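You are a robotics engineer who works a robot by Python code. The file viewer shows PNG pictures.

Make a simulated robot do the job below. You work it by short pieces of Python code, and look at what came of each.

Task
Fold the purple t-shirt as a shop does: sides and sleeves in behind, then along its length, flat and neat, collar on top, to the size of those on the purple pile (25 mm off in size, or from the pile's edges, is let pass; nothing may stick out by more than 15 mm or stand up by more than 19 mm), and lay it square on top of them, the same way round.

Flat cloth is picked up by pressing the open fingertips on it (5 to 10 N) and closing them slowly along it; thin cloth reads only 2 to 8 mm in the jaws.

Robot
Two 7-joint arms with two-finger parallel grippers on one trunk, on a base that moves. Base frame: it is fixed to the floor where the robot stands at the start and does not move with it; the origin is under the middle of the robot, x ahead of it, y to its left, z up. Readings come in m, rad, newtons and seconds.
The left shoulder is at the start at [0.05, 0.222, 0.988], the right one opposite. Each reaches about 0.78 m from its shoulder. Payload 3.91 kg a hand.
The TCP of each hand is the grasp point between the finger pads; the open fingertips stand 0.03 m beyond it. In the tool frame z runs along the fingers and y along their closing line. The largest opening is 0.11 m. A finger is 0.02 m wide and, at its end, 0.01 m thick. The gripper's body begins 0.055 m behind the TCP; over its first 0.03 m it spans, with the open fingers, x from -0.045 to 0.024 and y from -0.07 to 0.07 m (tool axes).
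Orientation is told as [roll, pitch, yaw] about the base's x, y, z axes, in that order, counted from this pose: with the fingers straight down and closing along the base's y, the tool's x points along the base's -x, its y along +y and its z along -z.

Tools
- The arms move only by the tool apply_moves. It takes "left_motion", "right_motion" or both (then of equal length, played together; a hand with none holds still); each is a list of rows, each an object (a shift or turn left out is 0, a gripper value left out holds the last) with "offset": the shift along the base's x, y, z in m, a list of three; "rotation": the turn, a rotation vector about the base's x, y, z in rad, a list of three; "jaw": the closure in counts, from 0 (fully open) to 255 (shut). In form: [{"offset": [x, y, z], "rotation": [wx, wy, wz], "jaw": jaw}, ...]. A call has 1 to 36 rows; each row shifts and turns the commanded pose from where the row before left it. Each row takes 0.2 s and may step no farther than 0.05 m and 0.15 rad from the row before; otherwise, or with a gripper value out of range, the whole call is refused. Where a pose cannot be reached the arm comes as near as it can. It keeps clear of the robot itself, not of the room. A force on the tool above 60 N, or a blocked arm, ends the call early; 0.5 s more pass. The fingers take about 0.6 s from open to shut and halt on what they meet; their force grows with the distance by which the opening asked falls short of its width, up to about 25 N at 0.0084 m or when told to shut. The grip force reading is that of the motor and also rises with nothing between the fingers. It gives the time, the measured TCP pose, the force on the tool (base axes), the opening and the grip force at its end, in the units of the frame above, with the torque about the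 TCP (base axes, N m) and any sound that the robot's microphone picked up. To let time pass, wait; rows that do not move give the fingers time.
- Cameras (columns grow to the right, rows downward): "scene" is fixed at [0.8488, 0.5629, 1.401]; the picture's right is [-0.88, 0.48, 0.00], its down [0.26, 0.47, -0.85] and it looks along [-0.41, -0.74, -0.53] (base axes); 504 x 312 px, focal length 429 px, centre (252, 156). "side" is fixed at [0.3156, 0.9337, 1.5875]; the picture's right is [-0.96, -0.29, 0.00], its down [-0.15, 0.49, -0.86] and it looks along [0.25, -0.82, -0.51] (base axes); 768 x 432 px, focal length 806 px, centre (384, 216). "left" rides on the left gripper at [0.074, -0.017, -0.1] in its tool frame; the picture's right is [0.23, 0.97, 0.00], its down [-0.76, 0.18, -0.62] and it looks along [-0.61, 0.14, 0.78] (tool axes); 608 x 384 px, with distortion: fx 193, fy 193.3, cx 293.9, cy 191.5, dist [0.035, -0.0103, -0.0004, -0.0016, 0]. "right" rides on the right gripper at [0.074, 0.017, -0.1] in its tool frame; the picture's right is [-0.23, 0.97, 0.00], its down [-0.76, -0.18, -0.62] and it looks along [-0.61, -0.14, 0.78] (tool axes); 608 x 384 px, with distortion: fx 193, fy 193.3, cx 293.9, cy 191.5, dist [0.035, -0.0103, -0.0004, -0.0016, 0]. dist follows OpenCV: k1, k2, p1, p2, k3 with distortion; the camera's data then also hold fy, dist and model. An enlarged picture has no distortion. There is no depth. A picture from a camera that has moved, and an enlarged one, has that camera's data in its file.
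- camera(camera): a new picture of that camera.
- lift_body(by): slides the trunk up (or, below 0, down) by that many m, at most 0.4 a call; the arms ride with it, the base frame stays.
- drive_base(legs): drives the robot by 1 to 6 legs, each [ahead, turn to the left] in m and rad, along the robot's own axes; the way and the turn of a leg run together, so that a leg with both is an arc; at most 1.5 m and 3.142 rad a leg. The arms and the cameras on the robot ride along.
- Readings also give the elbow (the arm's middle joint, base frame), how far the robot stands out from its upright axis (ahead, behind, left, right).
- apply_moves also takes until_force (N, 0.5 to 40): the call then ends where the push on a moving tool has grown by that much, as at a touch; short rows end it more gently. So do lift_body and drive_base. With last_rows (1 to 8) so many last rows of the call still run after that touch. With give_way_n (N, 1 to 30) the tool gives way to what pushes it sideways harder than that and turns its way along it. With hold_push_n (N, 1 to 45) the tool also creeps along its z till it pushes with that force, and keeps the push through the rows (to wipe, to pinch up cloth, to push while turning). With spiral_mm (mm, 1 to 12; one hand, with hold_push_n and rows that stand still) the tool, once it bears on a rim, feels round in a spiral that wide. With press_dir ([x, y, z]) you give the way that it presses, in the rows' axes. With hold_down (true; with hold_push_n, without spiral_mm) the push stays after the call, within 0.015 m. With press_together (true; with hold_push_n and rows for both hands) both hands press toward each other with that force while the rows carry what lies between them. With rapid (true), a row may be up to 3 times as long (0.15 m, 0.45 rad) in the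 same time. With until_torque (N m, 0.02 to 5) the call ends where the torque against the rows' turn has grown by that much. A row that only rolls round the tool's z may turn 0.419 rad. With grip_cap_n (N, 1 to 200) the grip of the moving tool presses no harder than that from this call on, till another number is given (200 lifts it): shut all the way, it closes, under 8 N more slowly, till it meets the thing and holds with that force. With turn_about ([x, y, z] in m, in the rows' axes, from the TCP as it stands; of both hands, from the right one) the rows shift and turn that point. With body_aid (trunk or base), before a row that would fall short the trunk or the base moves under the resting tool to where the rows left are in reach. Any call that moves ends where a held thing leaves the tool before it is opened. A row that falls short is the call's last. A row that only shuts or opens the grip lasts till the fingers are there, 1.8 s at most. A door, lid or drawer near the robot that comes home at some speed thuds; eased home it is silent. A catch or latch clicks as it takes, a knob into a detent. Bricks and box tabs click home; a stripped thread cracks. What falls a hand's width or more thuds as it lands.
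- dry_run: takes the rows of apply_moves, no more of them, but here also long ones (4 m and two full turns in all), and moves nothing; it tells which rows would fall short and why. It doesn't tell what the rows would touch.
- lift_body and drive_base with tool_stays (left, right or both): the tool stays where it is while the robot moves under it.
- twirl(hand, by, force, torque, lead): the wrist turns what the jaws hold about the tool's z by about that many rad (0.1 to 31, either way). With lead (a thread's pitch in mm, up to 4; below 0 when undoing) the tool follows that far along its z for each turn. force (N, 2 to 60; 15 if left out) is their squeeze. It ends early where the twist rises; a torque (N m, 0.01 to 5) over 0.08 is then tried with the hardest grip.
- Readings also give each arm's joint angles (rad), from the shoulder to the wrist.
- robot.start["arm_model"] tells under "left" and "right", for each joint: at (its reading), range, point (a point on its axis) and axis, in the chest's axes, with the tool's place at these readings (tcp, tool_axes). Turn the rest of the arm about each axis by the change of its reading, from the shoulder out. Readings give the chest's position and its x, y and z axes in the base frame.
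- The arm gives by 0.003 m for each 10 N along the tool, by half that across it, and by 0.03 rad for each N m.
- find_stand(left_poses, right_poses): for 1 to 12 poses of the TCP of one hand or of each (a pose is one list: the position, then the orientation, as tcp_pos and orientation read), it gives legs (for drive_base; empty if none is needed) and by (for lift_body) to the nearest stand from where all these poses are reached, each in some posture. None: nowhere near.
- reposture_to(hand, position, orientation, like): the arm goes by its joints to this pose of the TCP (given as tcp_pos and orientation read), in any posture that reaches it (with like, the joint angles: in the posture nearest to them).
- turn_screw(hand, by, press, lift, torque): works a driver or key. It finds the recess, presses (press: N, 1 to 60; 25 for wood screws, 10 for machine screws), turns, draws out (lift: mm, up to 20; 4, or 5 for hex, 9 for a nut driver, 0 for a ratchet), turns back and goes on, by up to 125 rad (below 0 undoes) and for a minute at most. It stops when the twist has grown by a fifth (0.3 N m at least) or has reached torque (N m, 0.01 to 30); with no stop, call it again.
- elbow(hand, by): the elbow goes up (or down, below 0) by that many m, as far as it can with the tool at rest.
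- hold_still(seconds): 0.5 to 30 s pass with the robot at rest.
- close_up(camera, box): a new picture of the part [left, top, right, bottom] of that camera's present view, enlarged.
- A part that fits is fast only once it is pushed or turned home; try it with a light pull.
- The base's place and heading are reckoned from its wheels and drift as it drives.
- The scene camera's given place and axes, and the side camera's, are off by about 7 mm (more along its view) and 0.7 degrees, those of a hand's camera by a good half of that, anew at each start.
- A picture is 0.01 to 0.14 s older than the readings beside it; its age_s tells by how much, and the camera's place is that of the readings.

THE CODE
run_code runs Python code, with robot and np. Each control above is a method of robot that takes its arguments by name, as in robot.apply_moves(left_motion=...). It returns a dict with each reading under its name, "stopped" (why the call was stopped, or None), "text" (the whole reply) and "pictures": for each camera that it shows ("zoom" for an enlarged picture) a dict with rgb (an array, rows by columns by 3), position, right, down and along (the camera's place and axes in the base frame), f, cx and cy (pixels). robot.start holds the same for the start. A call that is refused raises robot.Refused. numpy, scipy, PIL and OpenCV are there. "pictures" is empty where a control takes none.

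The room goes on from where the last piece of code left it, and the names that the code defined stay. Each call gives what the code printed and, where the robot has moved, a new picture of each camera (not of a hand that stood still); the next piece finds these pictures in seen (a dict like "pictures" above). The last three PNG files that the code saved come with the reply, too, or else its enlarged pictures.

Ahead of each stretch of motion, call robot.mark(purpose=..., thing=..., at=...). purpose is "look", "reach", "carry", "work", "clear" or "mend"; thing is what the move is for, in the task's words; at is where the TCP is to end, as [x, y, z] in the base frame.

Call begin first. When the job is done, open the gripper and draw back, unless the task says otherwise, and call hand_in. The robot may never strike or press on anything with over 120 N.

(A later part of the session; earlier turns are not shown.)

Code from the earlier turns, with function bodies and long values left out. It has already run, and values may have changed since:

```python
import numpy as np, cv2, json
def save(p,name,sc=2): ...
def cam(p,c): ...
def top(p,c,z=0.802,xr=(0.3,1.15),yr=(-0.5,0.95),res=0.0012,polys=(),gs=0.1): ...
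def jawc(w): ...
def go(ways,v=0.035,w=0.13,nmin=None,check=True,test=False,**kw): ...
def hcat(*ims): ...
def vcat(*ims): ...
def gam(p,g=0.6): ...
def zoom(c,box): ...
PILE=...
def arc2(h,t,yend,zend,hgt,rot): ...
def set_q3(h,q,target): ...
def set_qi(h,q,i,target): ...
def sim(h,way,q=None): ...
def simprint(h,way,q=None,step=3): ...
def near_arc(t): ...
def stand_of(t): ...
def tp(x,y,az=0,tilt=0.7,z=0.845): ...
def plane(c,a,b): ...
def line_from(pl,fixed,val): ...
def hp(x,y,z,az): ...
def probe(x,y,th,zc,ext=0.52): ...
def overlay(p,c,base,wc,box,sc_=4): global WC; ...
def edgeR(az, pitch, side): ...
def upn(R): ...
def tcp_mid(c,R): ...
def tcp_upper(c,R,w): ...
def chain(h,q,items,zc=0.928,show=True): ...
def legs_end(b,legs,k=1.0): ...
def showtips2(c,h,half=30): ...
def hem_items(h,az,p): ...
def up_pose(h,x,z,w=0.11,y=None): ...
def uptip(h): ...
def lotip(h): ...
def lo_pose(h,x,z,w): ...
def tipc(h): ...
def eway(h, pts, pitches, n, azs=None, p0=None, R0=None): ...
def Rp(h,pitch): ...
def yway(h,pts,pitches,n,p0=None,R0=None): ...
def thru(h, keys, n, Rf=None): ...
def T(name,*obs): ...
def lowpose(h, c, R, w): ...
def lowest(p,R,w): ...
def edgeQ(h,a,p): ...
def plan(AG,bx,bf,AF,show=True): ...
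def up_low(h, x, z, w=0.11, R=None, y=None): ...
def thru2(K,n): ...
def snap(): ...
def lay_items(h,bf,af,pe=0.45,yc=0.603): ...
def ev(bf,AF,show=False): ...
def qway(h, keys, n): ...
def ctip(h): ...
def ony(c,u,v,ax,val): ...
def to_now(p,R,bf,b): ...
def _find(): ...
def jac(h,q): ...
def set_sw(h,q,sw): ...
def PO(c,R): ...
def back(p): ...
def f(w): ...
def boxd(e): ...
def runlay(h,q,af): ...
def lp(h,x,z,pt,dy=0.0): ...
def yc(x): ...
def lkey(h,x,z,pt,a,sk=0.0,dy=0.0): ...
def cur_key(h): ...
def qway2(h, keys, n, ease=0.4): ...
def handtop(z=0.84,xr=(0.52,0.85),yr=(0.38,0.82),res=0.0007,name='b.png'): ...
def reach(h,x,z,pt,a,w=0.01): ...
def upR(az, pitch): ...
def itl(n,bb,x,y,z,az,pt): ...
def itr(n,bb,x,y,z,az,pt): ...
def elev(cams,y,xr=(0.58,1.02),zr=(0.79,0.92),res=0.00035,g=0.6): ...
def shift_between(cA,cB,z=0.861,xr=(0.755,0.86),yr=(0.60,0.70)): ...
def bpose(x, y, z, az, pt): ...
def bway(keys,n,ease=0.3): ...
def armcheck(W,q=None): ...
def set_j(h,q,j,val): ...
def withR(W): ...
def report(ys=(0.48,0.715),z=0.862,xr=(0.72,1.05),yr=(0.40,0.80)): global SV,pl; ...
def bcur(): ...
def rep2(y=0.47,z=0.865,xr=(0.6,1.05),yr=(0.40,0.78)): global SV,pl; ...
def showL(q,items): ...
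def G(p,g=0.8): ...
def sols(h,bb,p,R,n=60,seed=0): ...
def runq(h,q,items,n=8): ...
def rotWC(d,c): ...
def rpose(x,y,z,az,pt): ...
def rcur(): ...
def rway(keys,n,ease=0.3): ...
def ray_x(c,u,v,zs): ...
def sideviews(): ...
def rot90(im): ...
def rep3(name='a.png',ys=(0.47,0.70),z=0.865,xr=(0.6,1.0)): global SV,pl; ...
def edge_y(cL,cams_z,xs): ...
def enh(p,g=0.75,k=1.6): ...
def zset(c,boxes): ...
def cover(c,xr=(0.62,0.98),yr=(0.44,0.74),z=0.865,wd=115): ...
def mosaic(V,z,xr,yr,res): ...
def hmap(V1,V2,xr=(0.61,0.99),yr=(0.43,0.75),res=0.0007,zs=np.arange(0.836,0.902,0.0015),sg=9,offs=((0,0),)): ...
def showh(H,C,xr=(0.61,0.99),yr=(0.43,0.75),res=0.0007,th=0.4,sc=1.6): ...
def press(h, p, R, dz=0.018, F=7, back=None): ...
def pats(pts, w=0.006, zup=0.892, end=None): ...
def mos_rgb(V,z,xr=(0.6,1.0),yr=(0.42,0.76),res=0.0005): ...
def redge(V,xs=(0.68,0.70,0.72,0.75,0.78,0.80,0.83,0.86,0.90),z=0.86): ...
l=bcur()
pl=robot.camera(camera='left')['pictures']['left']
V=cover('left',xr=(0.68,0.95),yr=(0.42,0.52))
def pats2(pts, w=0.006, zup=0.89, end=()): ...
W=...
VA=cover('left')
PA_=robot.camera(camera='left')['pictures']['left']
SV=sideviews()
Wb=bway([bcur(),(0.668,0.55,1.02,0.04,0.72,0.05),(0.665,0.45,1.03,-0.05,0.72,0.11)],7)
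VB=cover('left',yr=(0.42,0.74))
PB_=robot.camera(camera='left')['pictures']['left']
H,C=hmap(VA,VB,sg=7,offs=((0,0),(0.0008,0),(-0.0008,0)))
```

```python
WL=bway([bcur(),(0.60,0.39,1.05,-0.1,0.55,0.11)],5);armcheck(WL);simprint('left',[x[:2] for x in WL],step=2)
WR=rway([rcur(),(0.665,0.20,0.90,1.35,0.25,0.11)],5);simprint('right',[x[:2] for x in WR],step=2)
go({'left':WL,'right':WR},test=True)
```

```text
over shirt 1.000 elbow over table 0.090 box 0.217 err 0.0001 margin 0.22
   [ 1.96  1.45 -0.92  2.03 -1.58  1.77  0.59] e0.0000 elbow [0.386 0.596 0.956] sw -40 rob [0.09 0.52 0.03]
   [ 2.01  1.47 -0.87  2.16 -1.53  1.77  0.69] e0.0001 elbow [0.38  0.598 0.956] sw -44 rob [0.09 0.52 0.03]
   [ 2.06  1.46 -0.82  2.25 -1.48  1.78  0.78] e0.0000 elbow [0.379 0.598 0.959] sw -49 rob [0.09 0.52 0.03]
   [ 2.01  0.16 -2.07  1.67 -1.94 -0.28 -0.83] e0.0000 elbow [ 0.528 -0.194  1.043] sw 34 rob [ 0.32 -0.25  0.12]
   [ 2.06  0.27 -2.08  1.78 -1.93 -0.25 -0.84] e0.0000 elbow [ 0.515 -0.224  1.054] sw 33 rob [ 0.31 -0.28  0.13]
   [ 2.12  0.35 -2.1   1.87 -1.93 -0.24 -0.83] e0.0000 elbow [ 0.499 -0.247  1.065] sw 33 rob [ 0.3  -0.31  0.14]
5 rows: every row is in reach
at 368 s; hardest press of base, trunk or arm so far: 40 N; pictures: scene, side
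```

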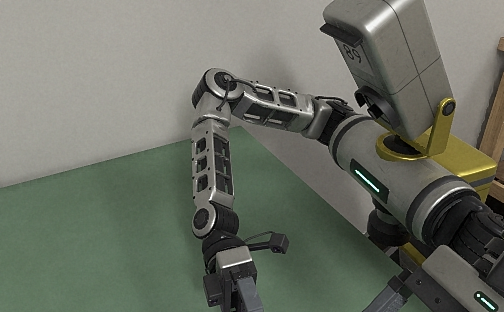

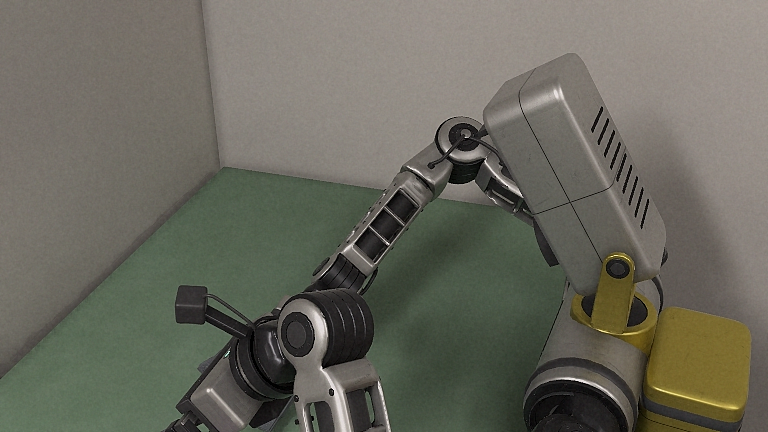

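```python
WL=bway([bcur(),(0.62,0.385,1.05,-0.1,0.58,0.11)],5)
robot.mark(purpose='clear',thing='purple t-shirt',at=[float(x) for x in WL[-1][0]])
r=go({'left':WL,'right':WR})
zl=zoom('left',[40,0,300,230]);zr_=zoom('right',[240,0,400,200])
SV=[cam(robot.camera(camera='right')['pictures']['right'],'right')]+[cam(zoom('right',bx),'right') for bx in ([250,0,370,76],[255,60,375,136],[265,120,385,196])]
pl=robot.camera(camera='left')['pictures']['left']
save(vcat(elev(SV,0.47,zr=(0.79,0.90)),hcat(G(zl,0.7),top(gam(pl,0.7),'left',0.857,(0.6,1.0),(0.40,0.78),0.0008,(PILE,),0.05))),'a.png',1)
```

```text
t 369.8 stopped None chest [0.239, 0.0973, 0.9251]
left tcp [0.6014 0.3881 1.0719] err [ 1.   1.1 -2.9] 0.008 F [0.0, 0.9, -2.7] w 0.1102 0.1 elbow [0.388, 0.598, 0.967] q [2.096, 1.415, -0.934, 2.204, -1.525, 1.766, 0.78]
right tcp [0.6587 0.1719 0.9075] err [0.  0.3 0.1] 0.005 F [1.0, 3.4, 3.6] w 0.1102 0.0 elbow [0.504, -0.24, 1.066] q [2.122, 0.351, -2.107, 1.871, -1.941, -0.244, -0.819]
["left joints allow a turn about the tool's z of: [3.665, -2.094]", "right joints allow a turn about the tool's z of: [3.84, -2.967]", 'hardest press of base, trunk or arm so far: 40 N', 'stops so far: 3']
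at 370 s; hardest press of base, trunk or arm so far: 40 N; pictures: scene, right, left, side, a.png
```

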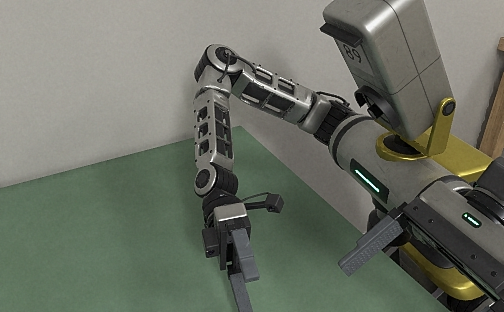

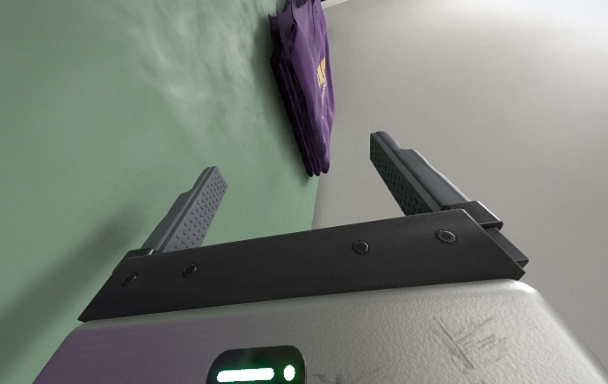

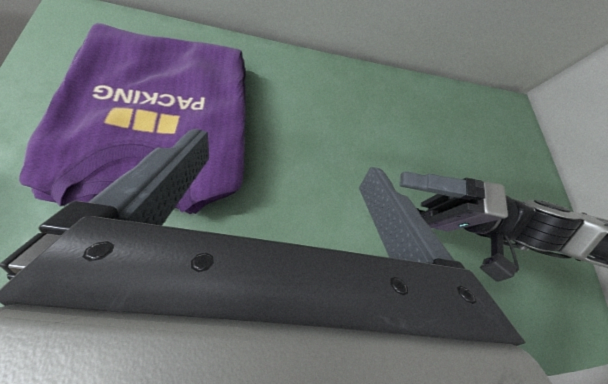

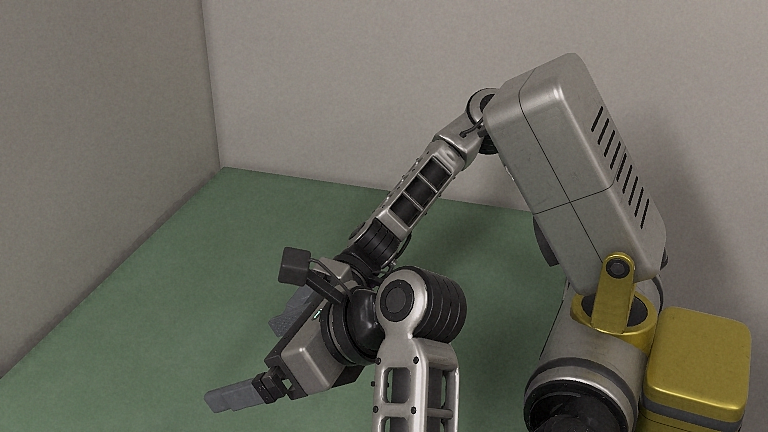

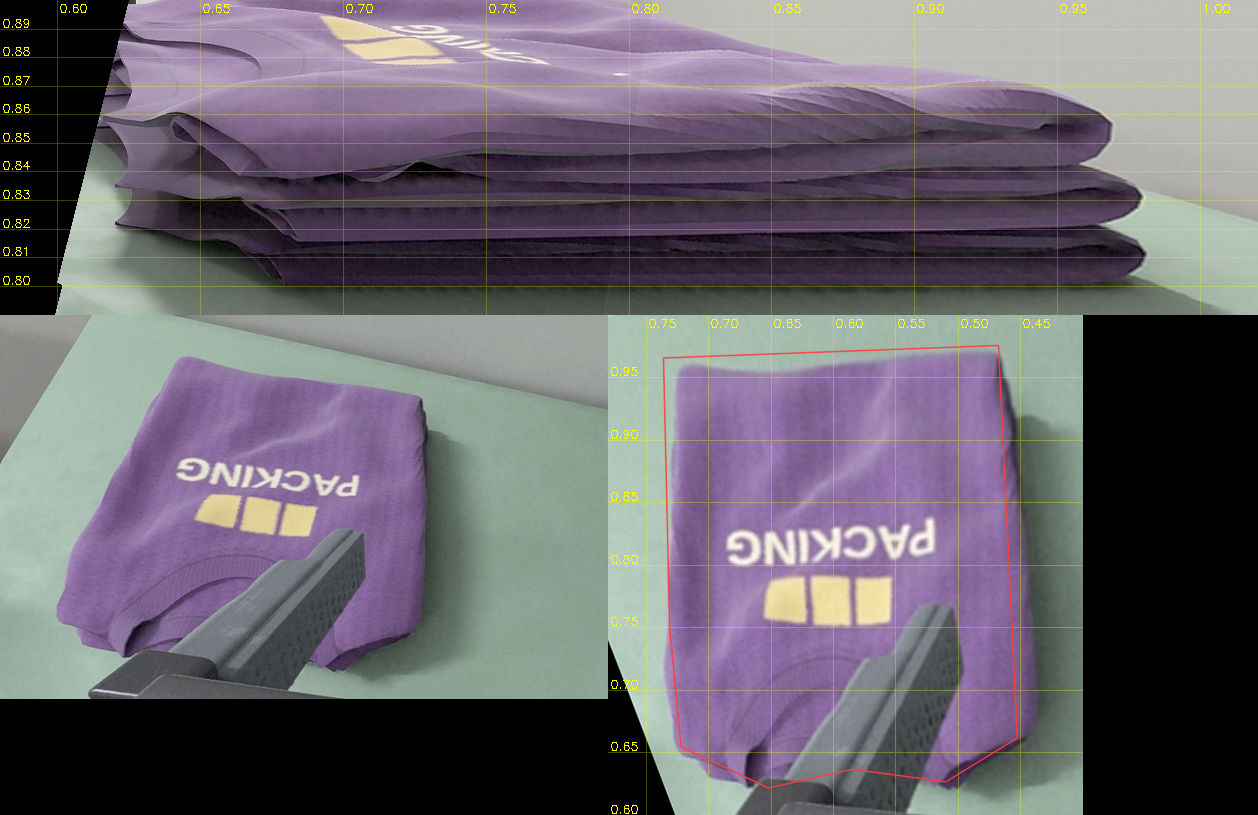

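Request:
hand_in()

```text
Handed in.
```

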